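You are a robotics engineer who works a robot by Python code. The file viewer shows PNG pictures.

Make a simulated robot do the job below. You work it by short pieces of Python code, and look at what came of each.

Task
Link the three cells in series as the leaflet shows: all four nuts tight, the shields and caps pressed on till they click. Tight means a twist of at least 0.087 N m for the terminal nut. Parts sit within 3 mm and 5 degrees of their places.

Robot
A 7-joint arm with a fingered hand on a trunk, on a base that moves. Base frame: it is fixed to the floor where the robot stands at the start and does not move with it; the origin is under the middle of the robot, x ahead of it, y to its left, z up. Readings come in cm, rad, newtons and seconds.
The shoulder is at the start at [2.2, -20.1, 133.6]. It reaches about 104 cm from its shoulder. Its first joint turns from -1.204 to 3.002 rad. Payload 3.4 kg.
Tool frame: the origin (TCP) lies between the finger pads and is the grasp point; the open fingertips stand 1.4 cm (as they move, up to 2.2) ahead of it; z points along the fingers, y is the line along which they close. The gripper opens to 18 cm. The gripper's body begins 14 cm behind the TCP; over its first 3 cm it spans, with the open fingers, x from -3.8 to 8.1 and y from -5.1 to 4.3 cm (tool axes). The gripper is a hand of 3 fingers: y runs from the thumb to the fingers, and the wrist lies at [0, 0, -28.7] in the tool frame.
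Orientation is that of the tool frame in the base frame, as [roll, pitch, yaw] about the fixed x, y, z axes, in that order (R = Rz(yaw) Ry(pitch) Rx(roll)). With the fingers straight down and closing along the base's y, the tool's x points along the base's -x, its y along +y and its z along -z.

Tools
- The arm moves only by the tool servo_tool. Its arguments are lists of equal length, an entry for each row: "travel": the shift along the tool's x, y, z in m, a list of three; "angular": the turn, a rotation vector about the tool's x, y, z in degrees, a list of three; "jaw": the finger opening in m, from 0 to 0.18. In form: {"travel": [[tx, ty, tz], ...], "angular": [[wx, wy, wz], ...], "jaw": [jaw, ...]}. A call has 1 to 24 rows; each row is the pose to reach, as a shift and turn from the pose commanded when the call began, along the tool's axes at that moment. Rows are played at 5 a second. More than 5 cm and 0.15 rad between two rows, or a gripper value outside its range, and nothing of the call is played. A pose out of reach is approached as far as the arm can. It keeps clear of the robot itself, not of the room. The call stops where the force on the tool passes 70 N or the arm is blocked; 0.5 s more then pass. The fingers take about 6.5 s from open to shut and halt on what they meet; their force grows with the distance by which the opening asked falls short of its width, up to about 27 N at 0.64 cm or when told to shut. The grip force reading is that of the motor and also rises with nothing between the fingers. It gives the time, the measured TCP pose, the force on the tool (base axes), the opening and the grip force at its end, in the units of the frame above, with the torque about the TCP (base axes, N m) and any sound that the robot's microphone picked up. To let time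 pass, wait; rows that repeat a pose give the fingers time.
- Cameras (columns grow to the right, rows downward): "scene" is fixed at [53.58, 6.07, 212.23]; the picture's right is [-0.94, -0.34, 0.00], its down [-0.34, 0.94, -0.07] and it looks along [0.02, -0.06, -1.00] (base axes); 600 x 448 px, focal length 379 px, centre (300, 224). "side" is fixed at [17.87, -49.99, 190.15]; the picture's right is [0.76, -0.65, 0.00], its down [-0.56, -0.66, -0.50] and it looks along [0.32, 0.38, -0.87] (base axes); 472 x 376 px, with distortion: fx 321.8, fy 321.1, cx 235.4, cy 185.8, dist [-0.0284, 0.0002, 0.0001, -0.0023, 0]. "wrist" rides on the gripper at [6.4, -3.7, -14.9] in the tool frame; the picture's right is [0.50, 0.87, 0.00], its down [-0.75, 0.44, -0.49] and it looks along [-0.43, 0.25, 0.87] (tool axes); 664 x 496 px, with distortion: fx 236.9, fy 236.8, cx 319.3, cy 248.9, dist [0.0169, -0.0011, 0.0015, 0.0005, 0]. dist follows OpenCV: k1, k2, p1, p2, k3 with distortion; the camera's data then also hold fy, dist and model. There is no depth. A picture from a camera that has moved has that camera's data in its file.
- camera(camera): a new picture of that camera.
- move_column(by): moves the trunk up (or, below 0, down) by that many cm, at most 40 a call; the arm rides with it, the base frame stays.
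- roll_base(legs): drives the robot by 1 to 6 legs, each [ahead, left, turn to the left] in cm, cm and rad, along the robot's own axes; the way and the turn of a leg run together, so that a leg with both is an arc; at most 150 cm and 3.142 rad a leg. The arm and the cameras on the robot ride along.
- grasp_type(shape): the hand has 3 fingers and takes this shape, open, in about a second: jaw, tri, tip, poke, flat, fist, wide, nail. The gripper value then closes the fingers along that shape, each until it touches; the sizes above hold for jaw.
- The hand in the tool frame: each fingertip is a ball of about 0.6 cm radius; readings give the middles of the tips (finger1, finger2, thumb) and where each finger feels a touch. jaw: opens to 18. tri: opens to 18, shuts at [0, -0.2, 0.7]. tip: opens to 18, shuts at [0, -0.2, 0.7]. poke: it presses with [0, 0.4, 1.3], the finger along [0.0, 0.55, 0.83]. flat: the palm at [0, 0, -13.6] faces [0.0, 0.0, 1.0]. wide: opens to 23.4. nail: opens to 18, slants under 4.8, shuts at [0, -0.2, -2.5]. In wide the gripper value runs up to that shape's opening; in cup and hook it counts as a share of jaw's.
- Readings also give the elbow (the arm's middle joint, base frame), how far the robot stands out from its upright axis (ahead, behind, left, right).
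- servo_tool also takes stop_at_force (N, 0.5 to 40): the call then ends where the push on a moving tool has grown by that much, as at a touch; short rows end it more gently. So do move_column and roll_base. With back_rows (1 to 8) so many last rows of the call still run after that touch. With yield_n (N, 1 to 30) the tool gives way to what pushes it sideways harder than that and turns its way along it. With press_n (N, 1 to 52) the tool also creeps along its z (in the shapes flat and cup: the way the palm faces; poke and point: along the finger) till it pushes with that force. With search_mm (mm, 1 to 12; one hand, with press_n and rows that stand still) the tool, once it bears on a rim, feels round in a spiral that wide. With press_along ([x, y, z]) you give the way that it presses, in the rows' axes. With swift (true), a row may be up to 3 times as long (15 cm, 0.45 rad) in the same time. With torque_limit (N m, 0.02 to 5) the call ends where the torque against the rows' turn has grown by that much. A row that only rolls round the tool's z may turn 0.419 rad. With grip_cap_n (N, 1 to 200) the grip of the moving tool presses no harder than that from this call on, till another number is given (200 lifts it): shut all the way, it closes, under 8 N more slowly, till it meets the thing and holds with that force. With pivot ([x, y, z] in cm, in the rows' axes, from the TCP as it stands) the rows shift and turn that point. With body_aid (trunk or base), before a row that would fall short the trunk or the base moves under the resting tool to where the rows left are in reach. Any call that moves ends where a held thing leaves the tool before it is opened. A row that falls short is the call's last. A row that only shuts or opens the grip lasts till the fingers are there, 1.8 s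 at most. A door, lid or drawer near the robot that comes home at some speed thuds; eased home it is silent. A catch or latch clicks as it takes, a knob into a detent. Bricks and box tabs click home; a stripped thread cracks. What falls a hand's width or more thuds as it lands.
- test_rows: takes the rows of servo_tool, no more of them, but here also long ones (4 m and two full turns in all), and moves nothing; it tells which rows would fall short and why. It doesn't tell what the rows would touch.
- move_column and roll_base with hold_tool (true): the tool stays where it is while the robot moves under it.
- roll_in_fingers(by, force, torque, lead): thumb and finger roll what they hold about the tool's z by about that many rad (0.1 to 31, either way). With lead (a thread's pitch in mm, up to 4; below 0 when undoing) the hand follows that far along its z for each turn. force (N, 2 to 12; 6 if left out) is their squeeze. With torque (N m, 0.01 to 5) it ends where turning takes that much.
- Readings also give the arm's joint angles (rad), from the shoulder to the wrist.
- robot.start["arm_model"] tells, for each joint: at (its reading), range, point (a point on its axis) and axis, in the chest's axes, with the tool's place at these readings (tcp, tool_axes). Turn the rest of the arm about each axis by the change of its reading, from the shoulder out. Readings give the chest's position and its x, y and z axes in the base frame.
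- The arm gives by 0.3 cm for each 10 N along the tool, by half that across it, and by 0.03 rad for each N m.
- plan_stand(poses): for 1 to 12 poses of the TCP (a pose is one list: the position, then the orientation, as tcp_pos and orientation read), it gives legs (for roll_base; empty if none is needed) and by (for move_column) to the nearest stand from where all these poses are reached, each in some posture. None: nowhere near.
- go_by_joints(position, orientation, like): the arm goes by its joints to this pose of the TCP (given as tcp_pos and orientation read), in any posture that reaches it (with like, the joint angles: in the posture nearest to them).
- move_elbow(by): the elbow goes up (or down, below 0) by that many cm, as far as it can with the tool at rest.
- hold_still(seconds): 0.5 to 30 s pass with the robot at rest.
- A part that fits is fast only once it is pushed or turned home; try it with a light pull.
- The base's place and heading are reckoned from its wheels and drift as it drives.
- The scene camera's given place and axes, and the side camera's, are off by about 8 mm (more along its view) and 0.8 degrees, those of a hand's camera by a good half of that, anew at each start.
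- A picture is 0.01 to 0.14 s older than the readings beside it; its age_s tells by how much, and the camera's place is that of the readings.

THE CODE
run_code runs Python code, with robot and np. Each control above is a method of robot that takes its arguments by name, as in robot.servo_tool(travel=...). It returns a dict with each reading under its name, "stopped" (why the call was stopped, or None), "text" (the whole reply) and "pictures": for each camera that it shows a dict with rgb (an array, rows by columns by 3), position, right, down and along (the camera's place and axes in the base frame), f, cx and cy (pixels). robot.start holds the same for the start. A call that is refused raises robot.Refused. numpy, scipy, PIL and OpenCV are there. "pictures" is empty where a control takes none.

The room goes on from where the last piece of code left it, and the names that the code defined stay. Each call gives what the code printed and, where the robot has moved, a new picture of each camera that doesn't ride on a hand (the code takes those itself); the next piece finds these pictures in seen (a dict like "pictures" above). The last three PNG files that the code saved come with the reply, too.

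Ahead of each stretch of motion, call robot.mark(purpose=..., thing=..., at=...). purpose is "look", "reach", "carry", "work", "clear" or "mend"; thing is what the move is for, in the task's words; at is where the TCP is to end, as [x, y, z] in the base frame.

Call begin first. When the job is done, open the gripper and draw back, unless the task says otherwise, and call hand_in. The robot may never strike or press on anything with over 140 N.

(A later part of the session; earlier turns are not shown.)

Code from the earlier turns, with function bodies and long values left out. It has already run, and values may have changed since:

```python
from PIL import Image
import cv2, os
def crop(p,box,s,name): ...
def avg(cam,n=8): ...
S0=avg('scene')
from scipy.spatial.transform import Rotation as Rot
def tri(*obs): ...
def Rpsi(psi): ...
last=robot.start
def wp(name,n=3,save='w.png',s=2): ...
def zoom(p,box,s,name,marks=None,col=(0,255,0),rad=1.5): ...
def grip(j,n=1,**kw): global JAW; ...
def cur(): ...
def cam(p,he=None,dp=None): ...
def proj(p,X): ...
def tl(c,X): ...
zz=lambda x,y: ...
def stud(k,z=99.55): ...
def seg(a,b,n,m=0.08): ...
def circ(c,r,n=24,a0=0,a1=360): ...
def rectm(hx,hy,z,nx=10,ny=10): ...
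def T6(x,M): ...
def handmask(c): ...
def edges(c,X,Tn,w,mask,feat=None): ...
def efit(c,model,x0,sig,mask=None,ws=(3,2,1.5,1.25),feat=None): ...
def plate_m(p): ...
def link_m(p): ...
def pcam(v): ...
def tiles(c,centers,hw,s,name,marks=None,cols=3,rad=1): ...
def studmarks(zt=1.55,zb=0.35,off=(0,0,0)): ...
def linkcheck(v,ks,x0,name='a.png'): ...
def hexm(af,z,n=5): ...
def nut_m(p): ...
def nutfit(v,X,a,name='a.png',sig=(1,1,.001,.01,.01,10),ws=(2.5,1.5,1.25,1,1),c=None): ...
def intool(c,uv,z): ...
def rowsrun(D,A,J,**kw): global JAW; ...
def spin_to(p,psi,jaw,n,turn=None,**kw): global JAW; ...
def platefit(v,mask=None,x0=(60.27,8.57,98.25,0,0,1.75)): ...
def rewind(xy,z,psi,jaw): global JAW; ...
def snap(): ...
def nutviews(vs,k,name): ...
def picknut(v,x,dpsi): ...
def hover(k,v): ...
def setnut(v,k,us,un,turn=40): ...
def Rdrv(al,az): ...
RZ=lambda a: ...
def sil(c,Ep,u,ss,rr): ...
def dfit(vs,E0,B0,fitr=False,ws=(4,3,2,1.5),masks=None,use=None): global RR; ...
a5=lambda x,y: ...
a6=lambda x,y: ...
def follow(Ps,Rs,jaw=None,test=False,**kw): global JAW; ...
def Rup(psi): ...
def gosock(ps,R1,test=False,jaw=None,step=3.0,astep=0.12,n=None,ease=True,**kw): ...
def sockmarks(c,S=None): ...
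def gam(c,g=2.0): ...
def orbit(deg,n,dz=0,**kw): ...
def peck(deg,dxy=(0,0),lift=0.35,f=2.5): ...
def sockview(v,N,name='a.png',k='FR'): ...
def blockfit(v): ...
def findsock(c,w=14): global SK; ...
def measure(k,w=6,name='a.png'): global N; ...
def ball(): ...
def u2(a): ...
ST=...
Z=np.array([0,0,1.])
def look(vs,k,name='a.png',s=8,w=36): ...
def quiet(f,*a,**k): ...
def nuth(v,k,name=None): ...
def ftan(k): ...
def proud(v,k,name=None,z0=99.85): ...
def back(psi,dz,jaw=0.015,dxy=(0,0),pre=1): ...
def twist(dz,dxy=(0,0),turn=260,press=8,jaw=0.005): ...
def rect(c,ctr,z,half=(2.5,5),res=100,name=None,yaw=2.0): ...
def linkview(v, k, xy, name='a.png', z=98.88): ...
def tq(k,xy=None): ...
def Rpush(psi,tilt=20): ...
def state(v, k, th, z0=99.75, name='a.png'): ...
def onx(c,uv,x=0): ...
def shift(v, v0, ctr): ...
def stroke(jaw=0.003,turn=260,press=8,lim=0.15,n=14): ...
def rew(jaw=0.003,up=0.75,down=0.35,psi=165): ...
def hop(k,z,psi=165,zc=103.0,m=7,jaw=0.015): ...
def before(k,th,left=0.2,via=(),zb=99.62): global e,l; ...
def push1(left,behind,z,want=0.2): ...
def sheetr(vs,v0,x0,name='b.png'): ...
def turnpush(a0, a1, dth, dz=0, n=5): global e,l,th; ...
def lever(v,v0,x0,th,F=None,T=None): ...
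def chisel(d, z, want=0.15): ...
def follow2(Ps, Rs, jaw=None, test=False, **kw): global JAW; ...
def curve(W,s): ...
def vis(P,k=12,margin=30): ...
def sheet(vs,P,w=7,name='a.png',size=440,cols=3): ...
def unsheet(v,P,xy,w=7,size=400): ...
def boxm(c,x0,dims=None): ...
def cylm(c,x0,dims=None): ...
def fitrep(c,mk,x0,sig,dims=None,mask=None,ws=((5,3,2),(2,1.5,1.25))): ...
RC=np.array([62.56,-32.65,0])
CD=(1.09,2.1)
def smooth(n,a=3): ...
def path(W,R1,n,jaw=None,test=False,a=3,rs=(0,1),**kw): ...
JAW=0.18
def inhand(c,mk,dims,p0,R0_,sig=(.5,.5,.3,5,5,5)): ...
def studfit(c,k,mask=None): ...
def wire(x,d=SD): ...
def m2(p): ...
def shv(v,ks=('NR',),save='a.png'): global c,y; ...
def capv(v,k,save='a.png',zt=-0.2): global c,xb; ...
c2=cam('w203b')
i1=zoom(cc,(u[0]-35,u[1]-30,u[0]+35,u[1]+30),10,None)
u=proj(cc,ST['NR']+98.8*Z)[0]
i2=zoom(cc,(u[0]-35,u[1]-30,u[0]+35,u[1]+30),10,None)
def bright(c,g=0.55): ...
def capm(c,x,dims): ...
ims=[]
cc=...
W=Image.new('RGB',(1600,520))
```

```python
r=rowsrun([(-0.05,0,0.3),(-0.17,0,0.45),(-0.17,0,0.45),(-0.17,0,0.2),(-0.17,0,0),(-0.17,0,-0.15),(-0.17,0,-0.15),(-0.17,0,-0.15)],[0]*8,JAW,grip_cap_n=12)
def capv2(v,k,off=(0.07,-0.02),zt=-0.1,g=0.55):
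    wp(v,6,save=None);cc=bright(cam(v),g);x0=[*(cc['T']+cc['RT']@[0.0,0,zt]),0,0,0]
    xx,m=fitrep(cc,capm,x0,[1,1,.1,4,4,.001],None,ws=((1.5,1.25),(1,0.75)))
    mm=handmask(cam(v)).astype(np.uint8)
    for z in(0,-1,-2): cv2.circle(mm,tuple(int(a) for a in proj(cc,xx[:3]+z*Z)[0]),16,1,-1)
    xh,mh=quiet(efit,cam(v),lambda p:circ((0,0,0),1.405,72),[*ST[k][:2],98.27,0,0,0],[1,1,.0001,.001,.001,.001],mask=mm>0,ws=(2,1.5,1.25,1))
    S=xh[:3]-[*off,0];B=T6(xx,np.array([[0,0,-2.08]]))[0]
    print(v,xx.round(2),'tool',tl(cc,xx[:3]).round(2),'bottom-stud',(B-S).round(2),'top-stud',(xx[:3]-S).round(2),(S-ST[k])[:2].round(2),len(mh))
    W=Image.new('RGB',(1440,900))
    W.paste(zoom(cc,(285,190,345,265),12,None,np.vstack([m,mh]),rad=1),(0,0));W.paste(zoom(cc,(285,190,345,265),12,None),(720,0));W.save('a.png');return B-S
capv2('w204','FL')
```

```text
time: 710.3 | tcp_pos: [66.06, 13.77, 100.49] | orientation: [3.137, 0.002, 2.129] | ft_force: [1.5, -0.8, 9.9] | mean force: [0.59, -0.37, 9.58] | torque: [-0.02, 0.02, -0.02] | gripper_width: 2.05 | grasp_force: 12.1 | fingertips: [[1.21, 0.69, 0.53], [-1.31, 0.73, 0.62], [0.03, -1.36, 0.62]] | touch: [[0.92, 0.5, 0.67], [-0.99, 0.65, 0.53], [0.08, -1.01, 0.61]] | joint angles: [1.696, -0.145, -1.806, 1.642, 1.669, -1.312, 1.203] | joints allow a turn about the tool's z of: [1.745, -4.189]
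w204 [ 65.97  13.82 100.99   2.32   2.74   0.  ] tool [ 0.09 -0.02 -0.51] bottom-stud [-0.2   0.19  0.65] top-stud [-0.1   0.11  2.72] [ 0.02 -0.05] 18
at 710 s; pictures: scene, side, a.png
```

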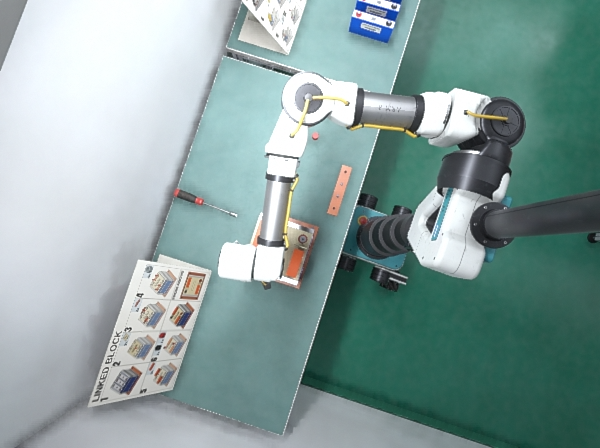

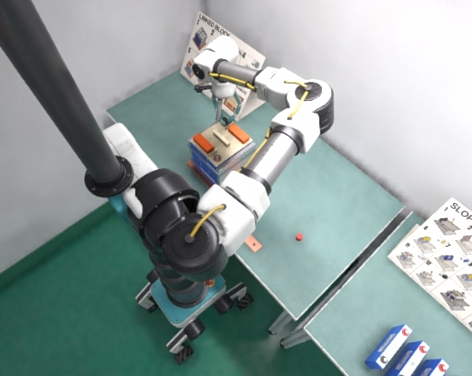

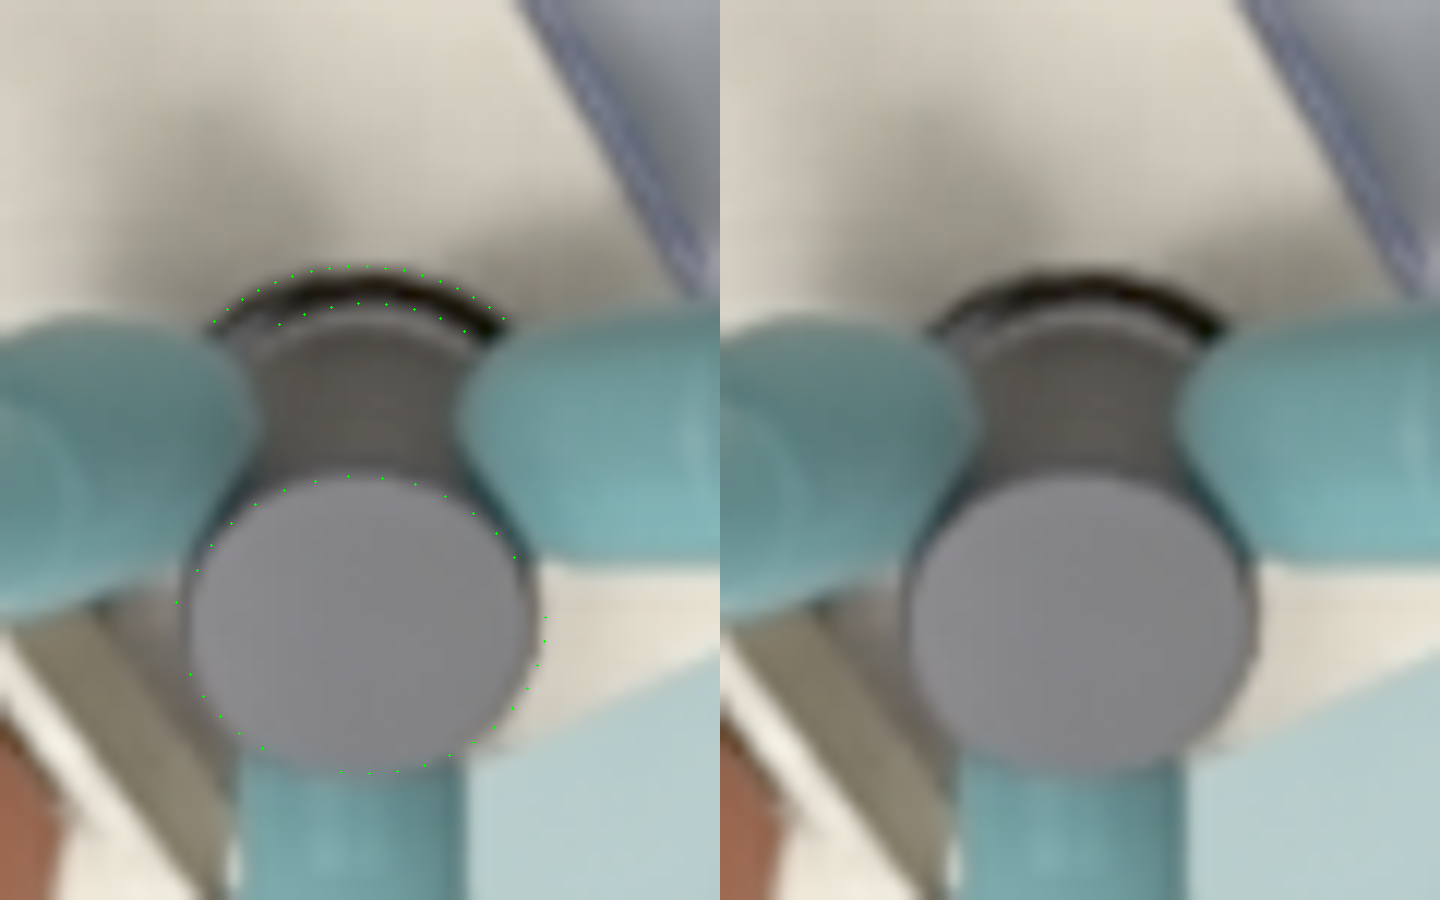

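```python
r=rowsrun([(-0.03,0,0),(-0.03,0,-0.15),(-0.03,0,-0.3),(-0.03,0,-0.45),(-0.03,0,-0.55),(-0.03,0,-0.55),(-0.03,0,-0.55)],[0]*7,JAW,grip_cap_n=20)
capv2('w205','FL',zt=-0.25)
```

```text
time: 711.8 | tcp_pos: [65.96, 13.81, 100.32] | orientation: [3.132, 0.003, 2.129] | ft_force: [2.1, -2.1, 17.7] | mean force: [1.49, -2.38, 17.06] | torque: [-0.02, -0.01, 0.0] | gripper_width: 2.11 | grasp_force: 20.0 | fingertips: [[1.14, 0.74, 0.66], [-1.31, 0.73, 0.62], [0.01, -1.26, 0.54]] | touch: [[0.86, 0.63, 0.52], [-0.99, 0.52, 0.51], [0.1, -0.98, 0.58]] | joint angles: [1.691, -0.147, -1.808, 1.639, 1.662, -1.312, 1.203] | joints allow a turn about the tool's z of: [1.745, -4.189] | heard: snap
w205 [ 65.93  13.87 100.91   1.92   2.63   0.  ] tool [ 0.1   0.02 -0.62] bottom-stud [-0.18  0.17  0.56] top-stud [-0.09  0.1   2.64] [-0.04  0.01] 17
at 712 s; pictures: scene, side, a.png
```

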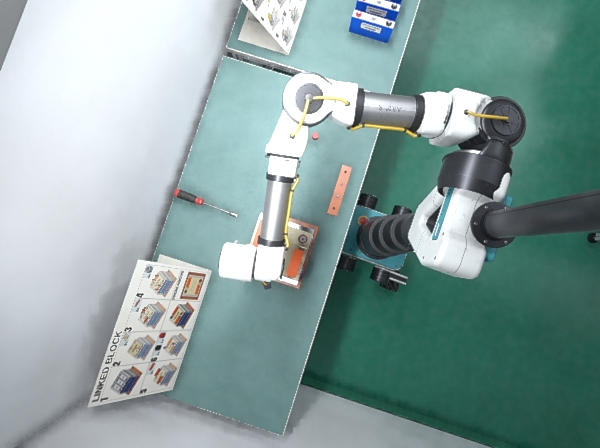

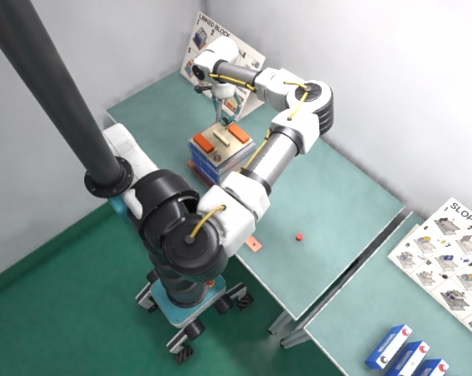

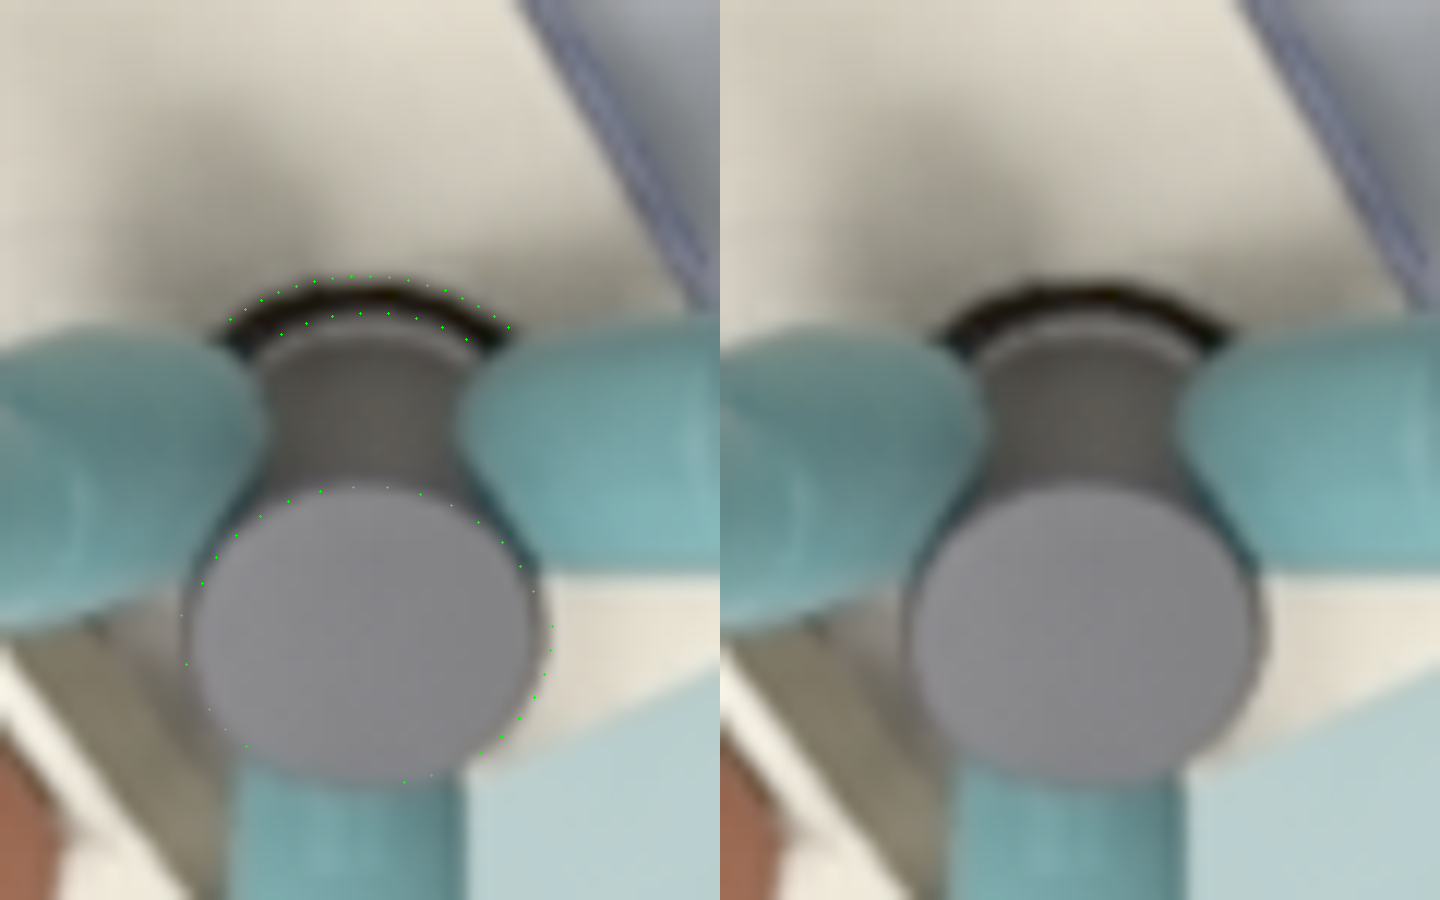

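```python
r=rowsrun([(0.02,0,0.4),(0.04,0,0.8),(0.04,0,1.05),(0.04,0,1.15),(0.04,0,1.15),(0.04,0,1.15)],[0]*6,JAW,grip_cap_n=12)
```

```text
time: 713.1 | tcp_pos: [66.03, 13.8, 100.5] | orientation: [3.14, 0.002, 2.129] | ft_force: [0.8, -1.5, -1.7] | mean force: [2.49, -1.25, -1.72] | torque: [-0.01, -0.04, -0.05] | gripper_width: 2.02 | grasp_force: 12.6 | fingertips: [[1.3, 0.67, 0.6], [-1.27, 0.83, 0.58], [0.02, -1.3, 0.61]] | touch: [[0.86, 0.63, 0.63], [-1.05, 0.75, 0.52], [0.13, -1.0, 0.57]] | joint angles: [1.696, -0.143, -1.803, 1.646, 1.669, -1.319, 1.206] | joints allow a turn about the tool's z of: [1.745, -4.189]
at 713 s; pictures: scene, side
```

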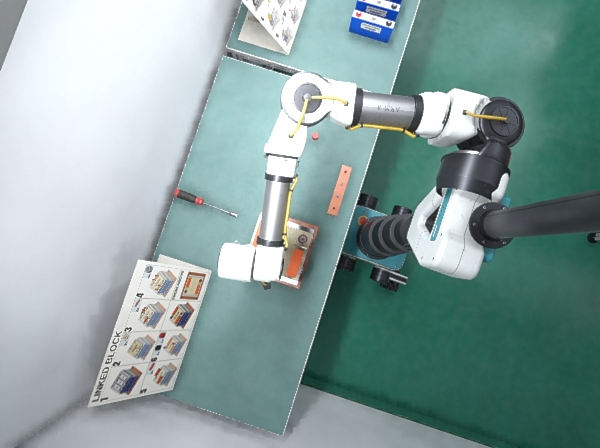

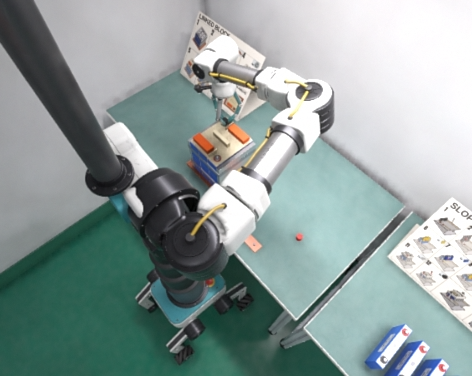

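```python
r=rowsrun([(0.06,-0.03,0.2)]*3,[0]*3,JAW)
```

```text
time: 713.8 | tcp_pos: [66.05, 13.84, 100.49] | orientation: [-3.141, 0.002, 2.129] | ft_force: [-0.5, -1.7, -6.2] | mean force: [-0.49, -0.84, -6.54] | torque: [-0.06, -0.01, -0.05] | gripper_width: 1.95 | grasp_force: 12.1 | fingertips: [[1.18, 0.73, 0.72], [-1.27, 0.83, 0.58], [0.02, -1.3, 0.61]] | touch: [[0.94, 0.59, 0.64], [-0.9, 0.77, 0.56], [0.05, -0.99, 0.62]] | joint angles: [1.696, -0.141, -1.801, 1.644, 1.67, -1.321, 1.204] | joints allow a turn about the tool's z of: [1.745, -4.189]
at 714 s; pictures: scene, side
```

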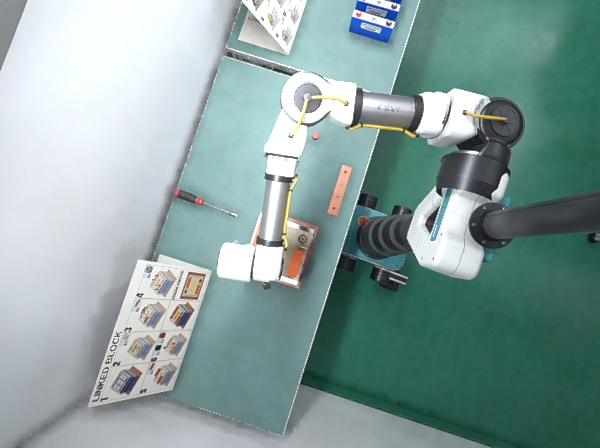

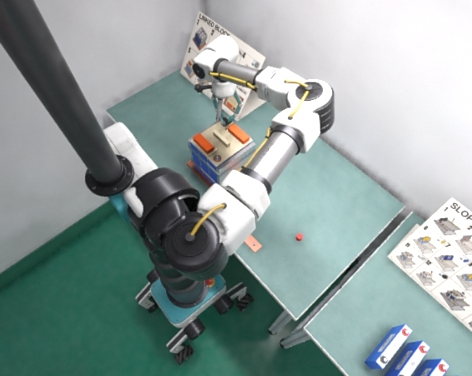

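```python
robot.mark(purpose="clear",thing="black cap",at=[66.05,13.8,104])
rowsrun([-0.25*Z]*3,[0]*3,0.034)
robot.mark(purpose="reach",thing="red cap",at=[62.6,-32.6,82.0])
t,R=cur()
W=[t+3*Z,(65.6,8,105.5),(64.3,-10,102.5),RC+[0.3,3.5,91.5],RC+85.5*Z]
J=[0.034]*3+[0.038]*14
tx=path(W,Rpsi(2),17,J,test=True,rs=(0.05,0.9));print(tx)
if last['gripper_width']>3 and tx.startswith('every'): path(W,Rpsi(2),17,J,rs=(0.05,0.9))
wp('w206',4);c=cam('w206')
xb,m=fitrep(c,cylm,[*RC[:2],82.14,0,0,0,*CD],[1,1,.001,.001,.001,.001,.3,.3],mask=handmask(c));print(xb.round(2),len(m),tl(c,xb[:3]))
```

```text
time: 715.0 | tcp_pos: [66.06, 13.85, 100.54] | orientation: [3.14, 0.001, 2.129] | ft_force: [-0.1, 0.2, 0.5] | mean force: [-0.53, -0.19, -0.79] | torque: [-0.01, 0.0, -0.01] | gripper_width: 3.35 | grasp_force: 0.0 | fingertips: [[2.0, 1.17, 0.67], [-1.94, 1.26, 0.72], [-0.03, -2.18, 0.7]] | joint angles: [1.696, -0.141, -1.799, 1.644, 1.669, -1.319, 1.203] | joints allow a turn about the tool's z of: [1.745, -4.189]
every row is in reach
fingertips at the last pose, as now bent (base frame): [[60.5, -31.6, 84.9], [64.5, -31.5, 84.9], [62.6, -34.9, 84.9]]
time: 718.9 | tcp_pos: [62.42, -32.8, 85.37] | orientation: [-3.139, 0.0, -3.11] | ft_force: [0.2, 0.1, -0.3] | torque: [-0.02, 0.02, 0.03] | gripper_width: 3.86 | grasp_force: 0.0 | fingertips: [[2.17, 1.35, 0.68], [-2.32, 1.27, 0.74], [-0.02, -2.5, 0.68]] | joint angles: [1.501, 1.014, -2.147, 2.29, 1.084, -1.141, -0.204] | joints allow a turn about the tool's z of: [3.316, -2.793]
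[ 62.58 -32.73  82.14   0.     0.     0.     1.08   2.15] 47 [-0.213  0.047  3.242]
at 719 s; pictures: scene, side, w.png
```

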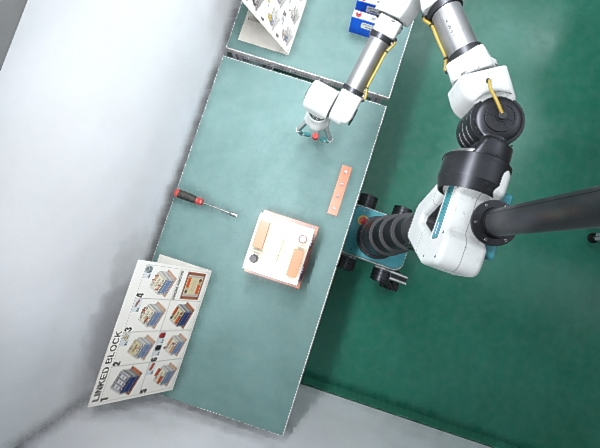

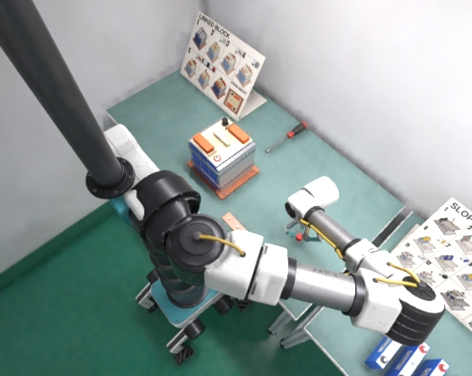

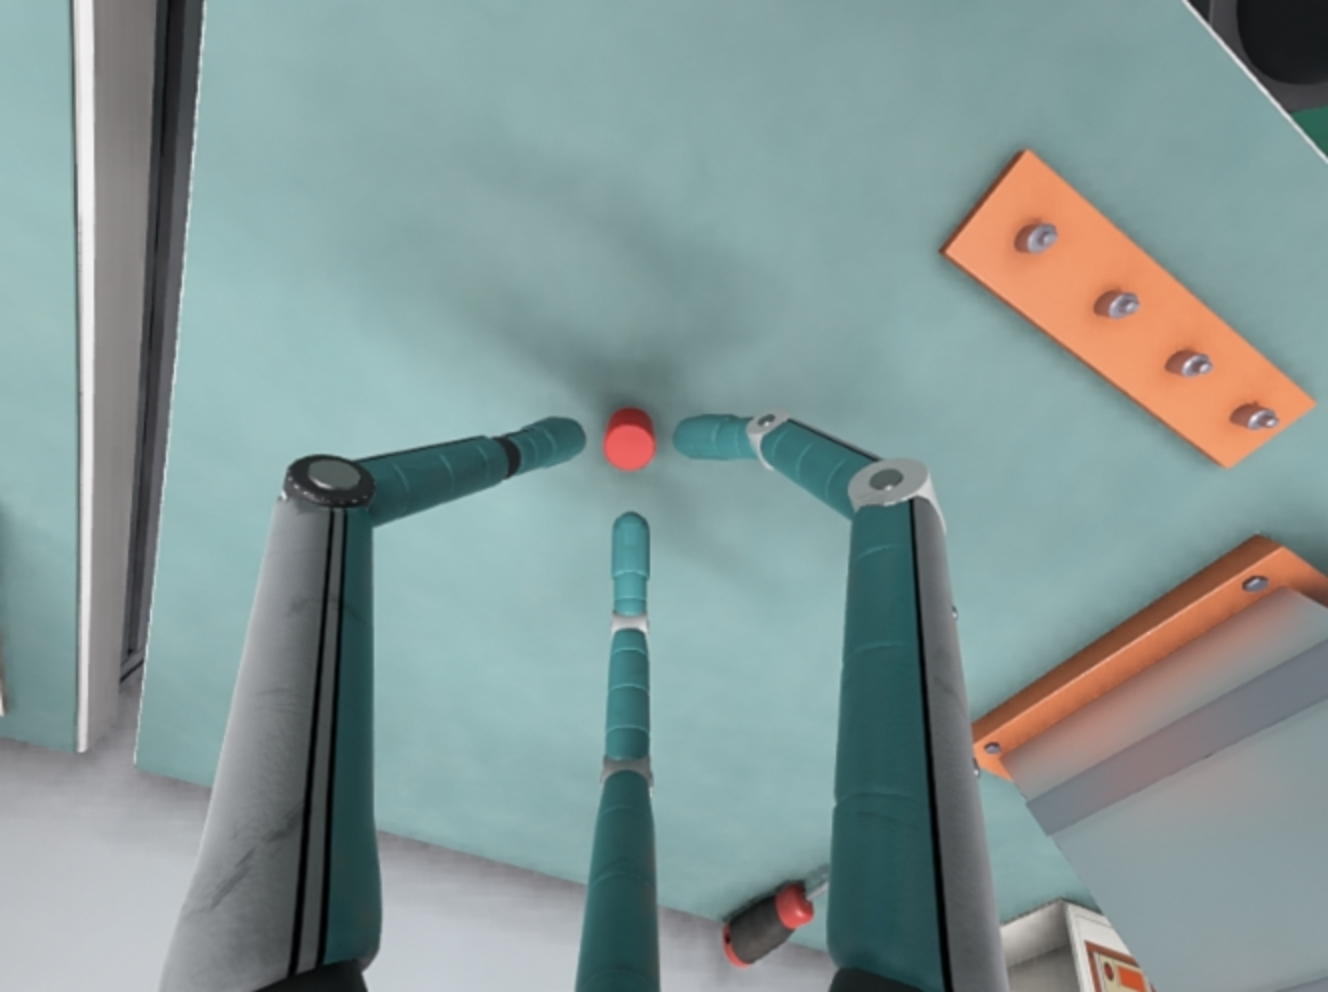

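```python
d=np.r_[xb[:2],82.0]-c['T'];d[:2]*=0.7
r=rowsrun([d*[a,a,b] for a,b in((.6,.2),(1,.55),(1,.85),(1,1))],[0]*4,0.034,stop_at_force=6)
if not r['stopped']:
    grip(0.014,2,grip_cap_n=9)
wp('w207',4,save=None);c=cam('w207')
xb,m=fitrep(c,capm,[*c['T'][:2],82.14,0,0,0],[1,1,.05,4,4,.001],None,ws=((2,1.5),(1,0.75)));print(xb.round(2),len(m),tl(c,xb[:3]))
zoom(c,(270,180,360,270),10,'a.png',m)
```

```text
time: 720.8 | tcp_pos: [62.67, -32.62, 82.11] | orientation: [-3.139, 0.0, -3.11] | ft_force: [-0.7, -0.3, -1.0] | torque: [-0.02, 0.02, 0.02] | gripper_width: 3.38 | grasp_force: 0.0 | fingertips: [[2.0, 1.07, 0.76], [-1.99, 1.28, 0.81], [0.1, -2.36, 0.72]] | joint angles: [1.429, 0.979, -2.155, 2.222, 1.026, -1.094, -0.195] | joints allow a turn about the tool's z of: [3.316, -2.967]
time: 722.4 | tcp_pos: [62.68, -32.62, 82.13] | orientation: [-3.137, 0.002, -3.11] | ft_force: [0.4, -0.5, -0.1] | mean force: [0.1, -0.12, 0.17] | torque: [-0.01, 0.01, 0.0] | gripper_width: 2.02 | grasp_force: 9.2 | fingertips: [[1.35, 0.79, 0.7], [-1.33, 0.78, 0.79], [0.0, -1.39, 0.62]] | touch: [[0.85, 0.55, 0.48], [-1.0, 0.55, 0.61], [-0.04, -0.96, 0.59]] | joint angles: [1.429, 0.979, -2.155, 2.222, 1.026, -1.094, -0.195] | joints allow a turn about the tool's z of: [3.316, -2.967]
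[ 62.69 -32.59  82.31   1.53  -1.87   0.  ] 41 [ 0.004  0.053 -0.204]
at 722 s; pictures: scene, side, a.png
```

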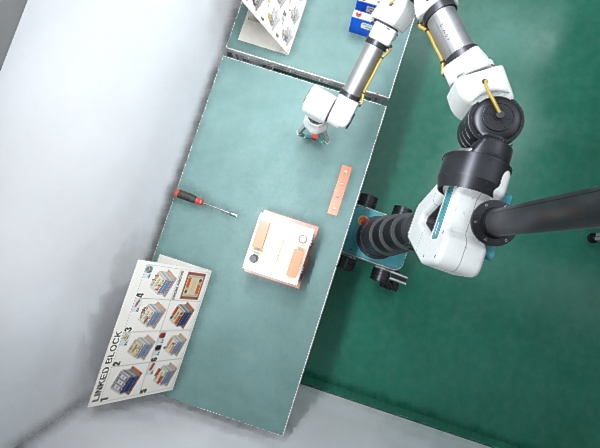

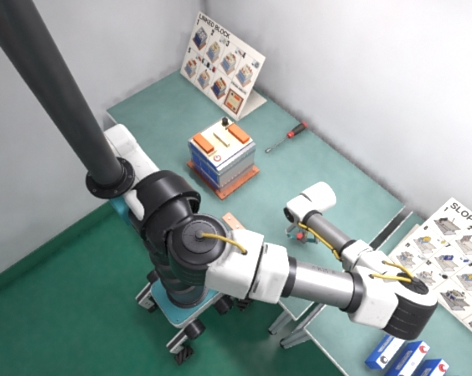

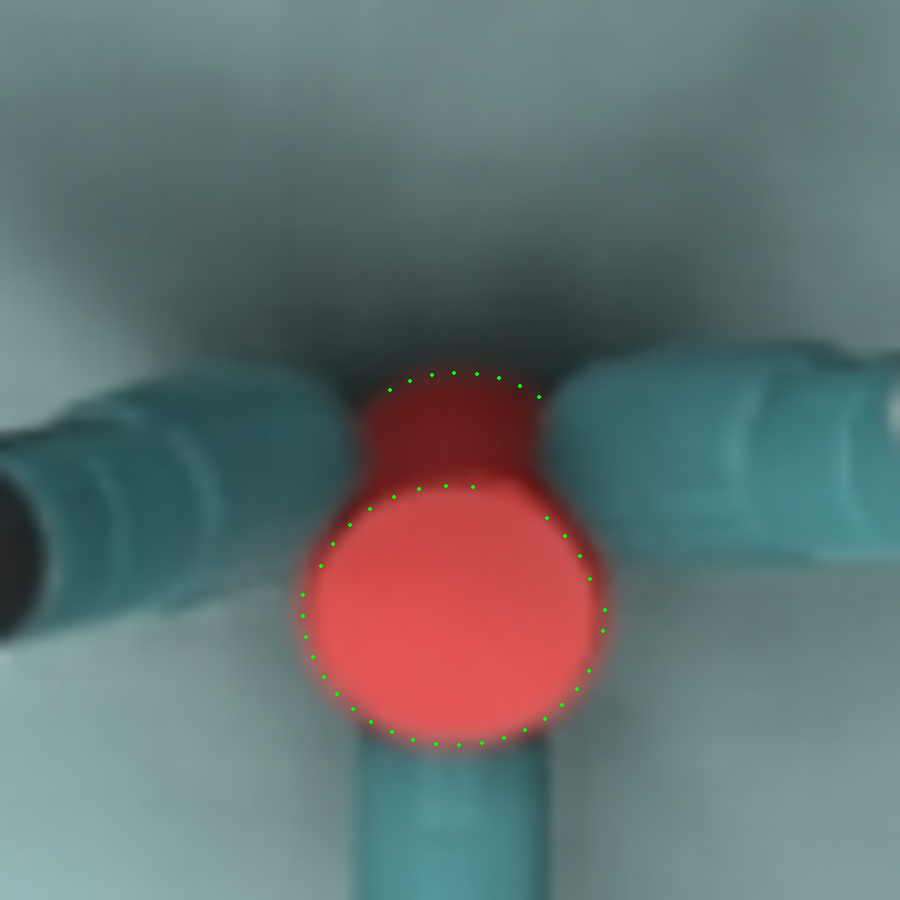

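```python
robot.mark(purpose="carry",thing="red cap",at=[54.2,3.35,100.6])
t,R=cur();Tg=ST['NR']*[1,1,0]+102.6*Z
W=[t+[-0.2,0.6,5],(59.5,-19,99),(56,-4,105),Tg+[0.2,-0.9,1.3],Tg]
tx=path(W,Rpsi(2),17,test=True);print(tx)
if tx.startswith('every'): path(W,Rpsi(2),17)
print(capv2('w208','NR',off=(0.07,0.02),zt=-0.2,g=0.8));B=capv('w208b','NR',save=None);crop(c,(0,0,664,496),2,'w.png')
```

```text
every row is in reach
fingertips at the last pose, as now bent (base frame): [[52.8, 3.9, 102.1], [55.4, 4.1, 102.1], [54.2, 1.9, 102.2]]
time: 726.2 | tcp_pos: [54.09, 3.27, 102.8] | orientation: [3.14, -0.004, -3.108] | ft_force: [-0.4, -0.2, -0.5] | torque: [0.01, 0.0, 0.0] | gripper_width: 2.02 | grasp_force: 8.9 | fingertips: [[1.16, 0.74, 0.59], [-1.41, 0.64, 0.75], [0.0, -1.39, 0.62]] | touch: [[0.78, 0.64, 0.47], [-0.99, 0.55, 0.64], [0.05, -1.07, 0.57]] | joint angles: [1.719, 0.108, -1.752, 2.231, 1.585, -1.353, 0.506] | joints allow a turn about the tool's z of: [2.443, -3.491]
w208 [ 54.12   3.31 102.98   4.35  -0.66   0.  ] tool [-0.02  0.02 -0.25] bottom-stud [0.01 0.17 2.63] top-stud [-0.02  0.01  4.71] [-0.07 -0.04] 35
[0.008 0.17  2.631]
cap top [ 54.2    3.35 102.85   3.97   0.86   0.  ] 29 in tool [-0.11  0.06 -0.13] bottom rel. stud [ -0.04   0.15 100.78] top rel [-0.01  0.01]
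NR disk [-0.09  0.01] 13 hole [ 0.02 -0.01] 1.42 13
plate [60.09  8.53 98.37 -0.01 -0.    2.01] 35
at 726 s; pictures: scene, side, a.png, w.png
```

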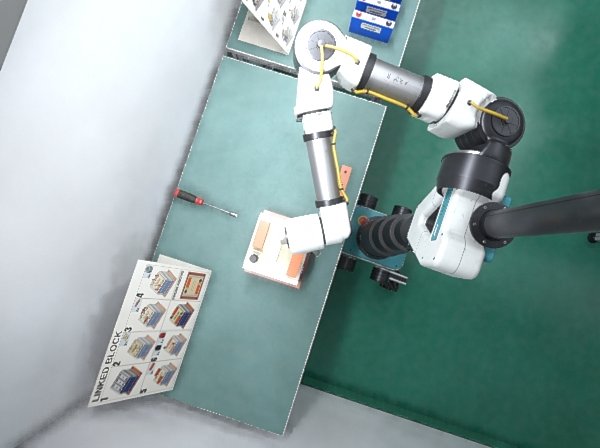

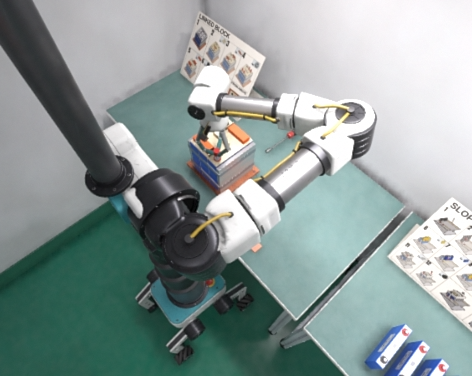

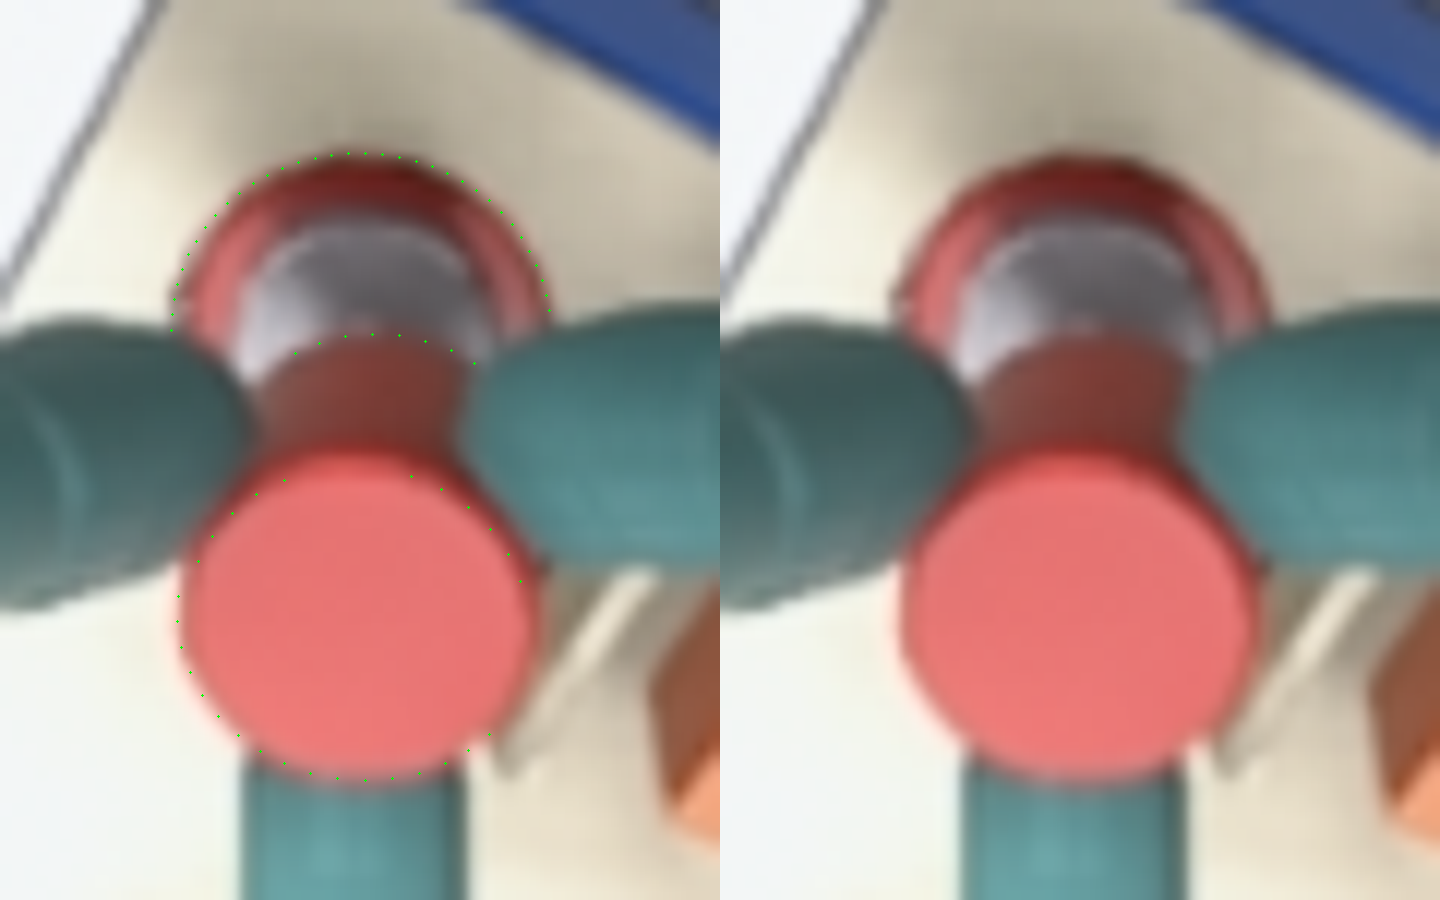

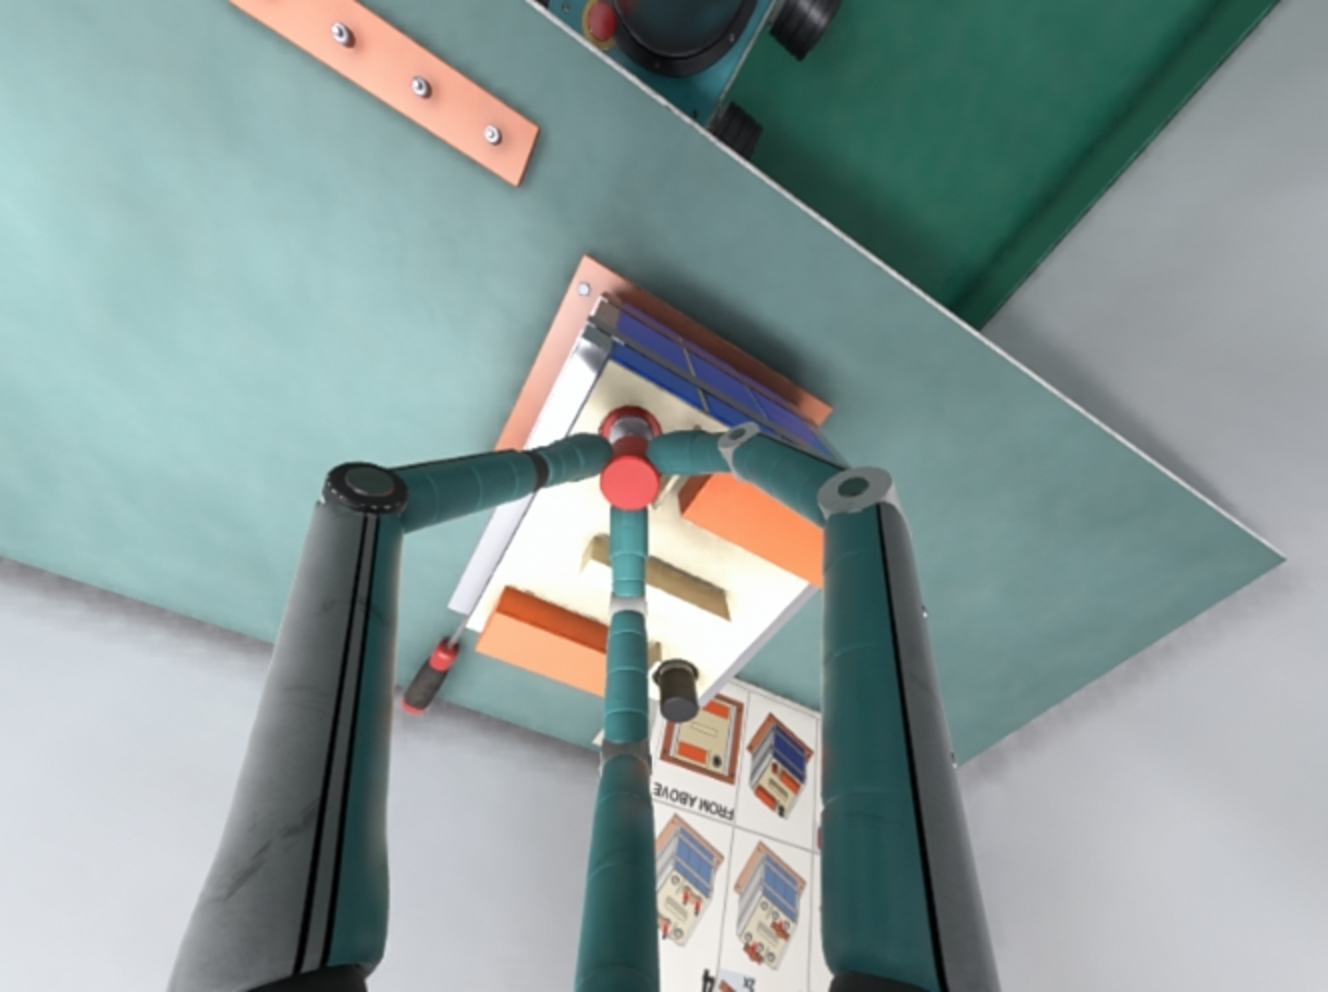

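```python
t,R=cur();Q=Rot.from_euler('x',-3,degrees=True).as_matrix();mid=R@[0,0,0.85];d=mid-Q@mid+[-0.03,-0.07,0]
zs=(0.25,0.55,0.85,1.15,1.45,1.7,1.95,2.15,2.35,2.5,2.65,2.8)
r=follow2([t+d*min(1,(i+1)/2)-z*Z for i,z in enumerate(zs)],[Rot.from_euler('x',-3*min(1,(i+1)/2),degrees=True).as_matrix()@R for i in range(len(zs))],JAW,stop_at_force=4)
print(capv2('w209','NR',off=(0.07,0.02),zt=-0.2,g=0.8))
```

```text
time: 728.9 | tcp_pos: [54.1, 3.23, 100.53] | orientation: [-3.095, -0.005, -3.109] | ft_force: [0.3, 0.4, 2.4] | torque: [0.02, 0.0, -0.01] | gripper_width: 2.07 | grasp_force: 9.0 | fingertips: [[1.16, 0.74, 0.59], [-1.36, 0.82, 0.64], [-0.05, -1.31, 0.66]] | touch: [[0.94, 0.61, 0.52], [-0.97, 0.55, 0.56], [-0.01, -1.01, 0.49]] | joint angles: [1.698, 0.065, -1.792, 2.192, 1.571, -1.368, 0.508] | joints allow a turn about the tool's z of: [2.443, -3.491] | stopped in row 11: the force on the tool changed by as much as was asked; the commanded pose now lies on the row's line, as far along as the tool got
w209 [ 54.01   3.3  101.12   0.46   1.99  -0.  ] tool [ 0.1  -0.03 -0.55] bottom-stud [-0.23 -0.03  0.77] top-stud [-0.16 -0.05  2.85] [-0.04 -0.  ] 18
[-0.228 -0.029  0.772]
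at 729 s; pictures: scene, side, a.png
```

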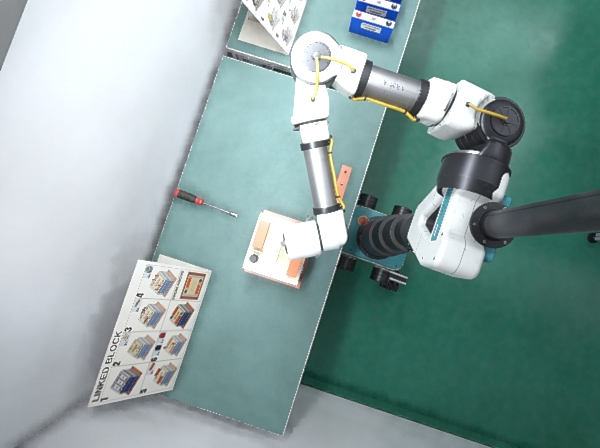

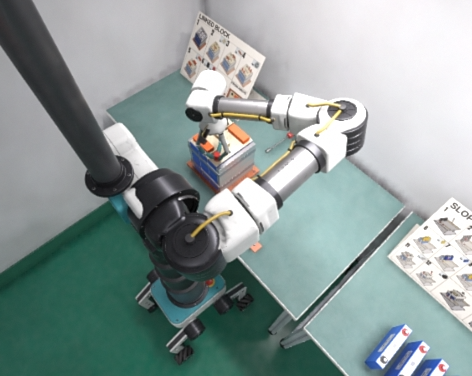

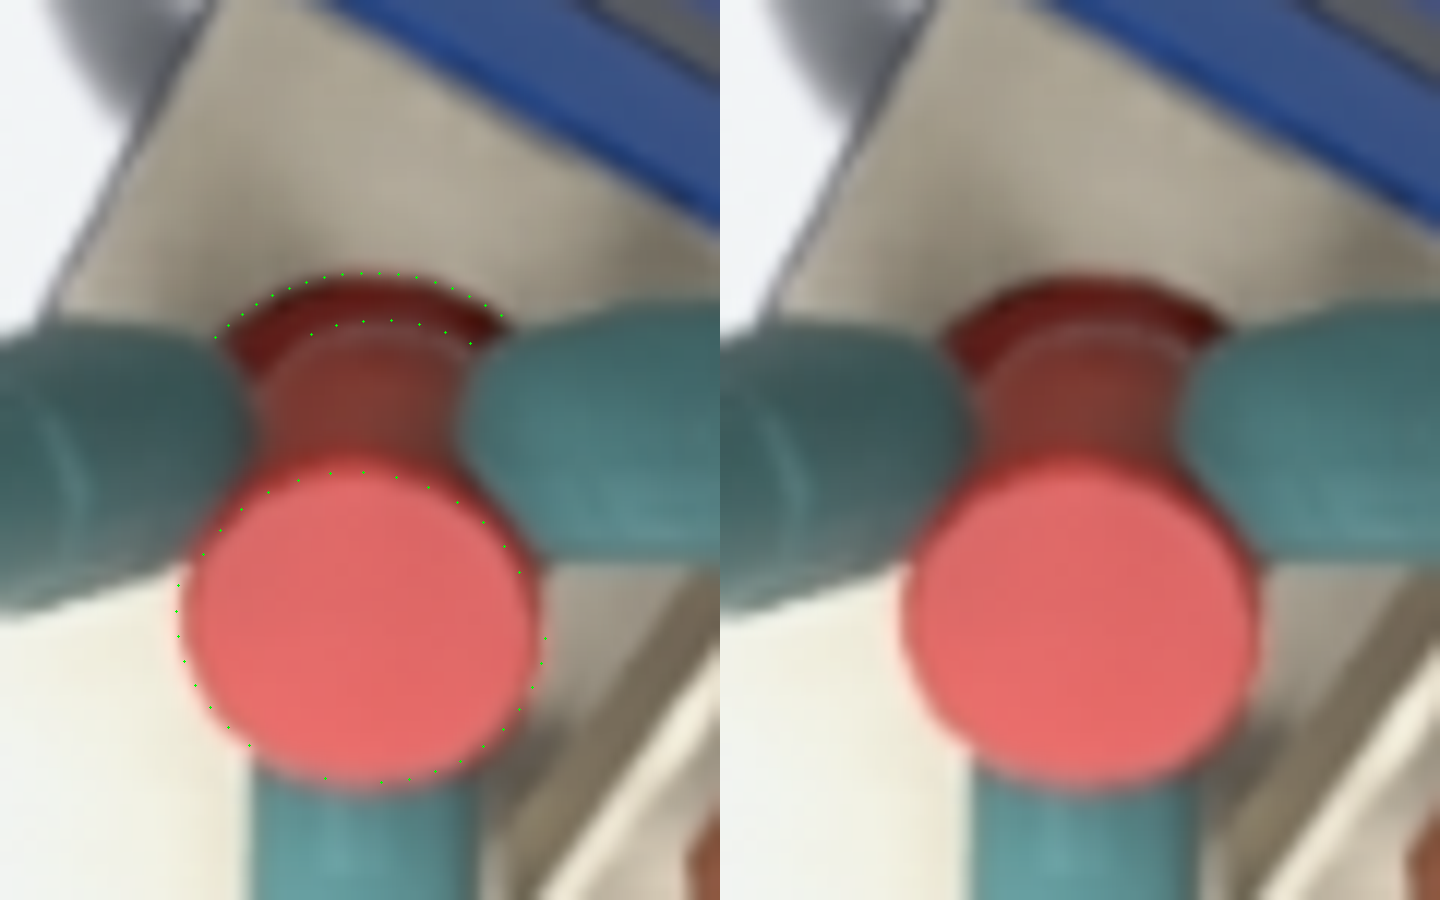

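```python
robot.mark(purpose="work",thing="red cap",at=[54.1,3.25,100.3])
r=rowsrun([-z*Z for z in(0.1,0.3,0.5,0.7,0.9,1.0,1.0,1.0)],[0]*8,JAW,grip_cap_n=20)
```

```text
time: 730.6 | tcp_pos: [54.26, 3.3, 100.19] | orientation: [-3.1, 0.001, -3.108] | ft_force: [-1.1, 0.0, 17.0] | mean force: [-1.51, 0.64, 16.54] | torque: [0.04, -0.05, -0.01] | gripper_width: 2.12 | grasp_force: 20.1 | fingertips: [[1.1, 0.64, 0.51], [-1.31, 0.7, 0.59], [0.04, -1.22, 0.6]] | touch: [[0.8, 0.48, 0.45], [-1.01, 0.59, 0.65], [-0.06, -0.9, 0.49]] | joint angles: [1.691, 0.065, -1.799, 2.189, 1.559, -1.365, 0.508] | joints allow a turn about the tool's z of: [2.443, -3.491] | heard: snap
at 731 s; pictures: scene, side
```

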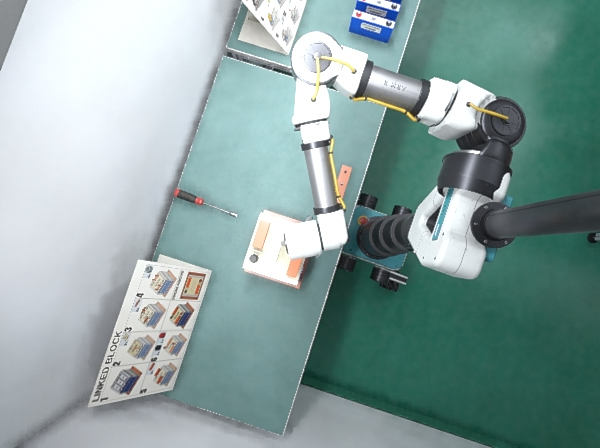

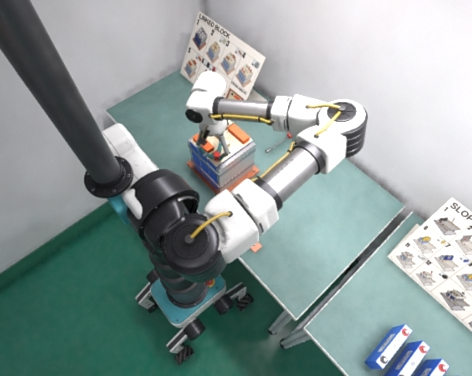

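```python
r=rowsrun([z*Z for z in(0.45,0.9,1.15,1.28,1.28,1.28)],[0]*6,JAW,grip_cap_n=12)
S4=avg('scene',6);D4=avg('side',6)
W=Image.new('RGB',(1600,800));W.paste(zoom(S4,(160,100,320,260),5,None),(0,0));W.paste(zoom(S0,(160,100,320,260),5,None),(800,0));W.save('a.png')
cc=cam('w192');zoom(cc,(500,60,664,320),4,'b.png')
print('handle front',tri((cam('w192'),(1224/2,386/2)),(cam('w206'),(808/2,897/2)),(cam('w208b'),(451/2,645/2))))
print('socket end',tri((cam('w186'),(493/2,685/2)),(cam('w187'),(473/2,749/2)),(cam('w200'),(598/2,526/2))))
```

```text
time: 732.0 | tcp_pos: [54.2, 3.32, 100.89] | orientation: [-3.094, -0.004, -3.109] | ft_force: [0.5, -0.1, -1.1] | mean force: [0.37, 0.34, -2.5] | torque: [0.02, -0.06, -0.02] | gripper_width: 1.94 | grasp_force: 12.1 | fingertips: [[1.18, 0.67, 0.54], [-1.29, 0.78, 0.71], [0.01, -1.21, 0.63]] | touch: [[0.85, 0.59, 0.63], [-1.06, 0.73, 0.66], [-0.14, -0.94, 0.5]] | joint angles: [1.702, 0.066, -1.785, 2.194, 1.578, -1.374, 0.51] | joints allow a turn about the tool's z of: [2.443, -3.491] | heard: pop
handle front (array([91.319,  2.994, 81.21 ]), [0.11, 0.12, 0.08])
socket end (array([78.917,  3.037, 80.773]), [0.09, 0.05, 0.07])
at 732 s; pictures: scene, side, a.png, b.png
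```

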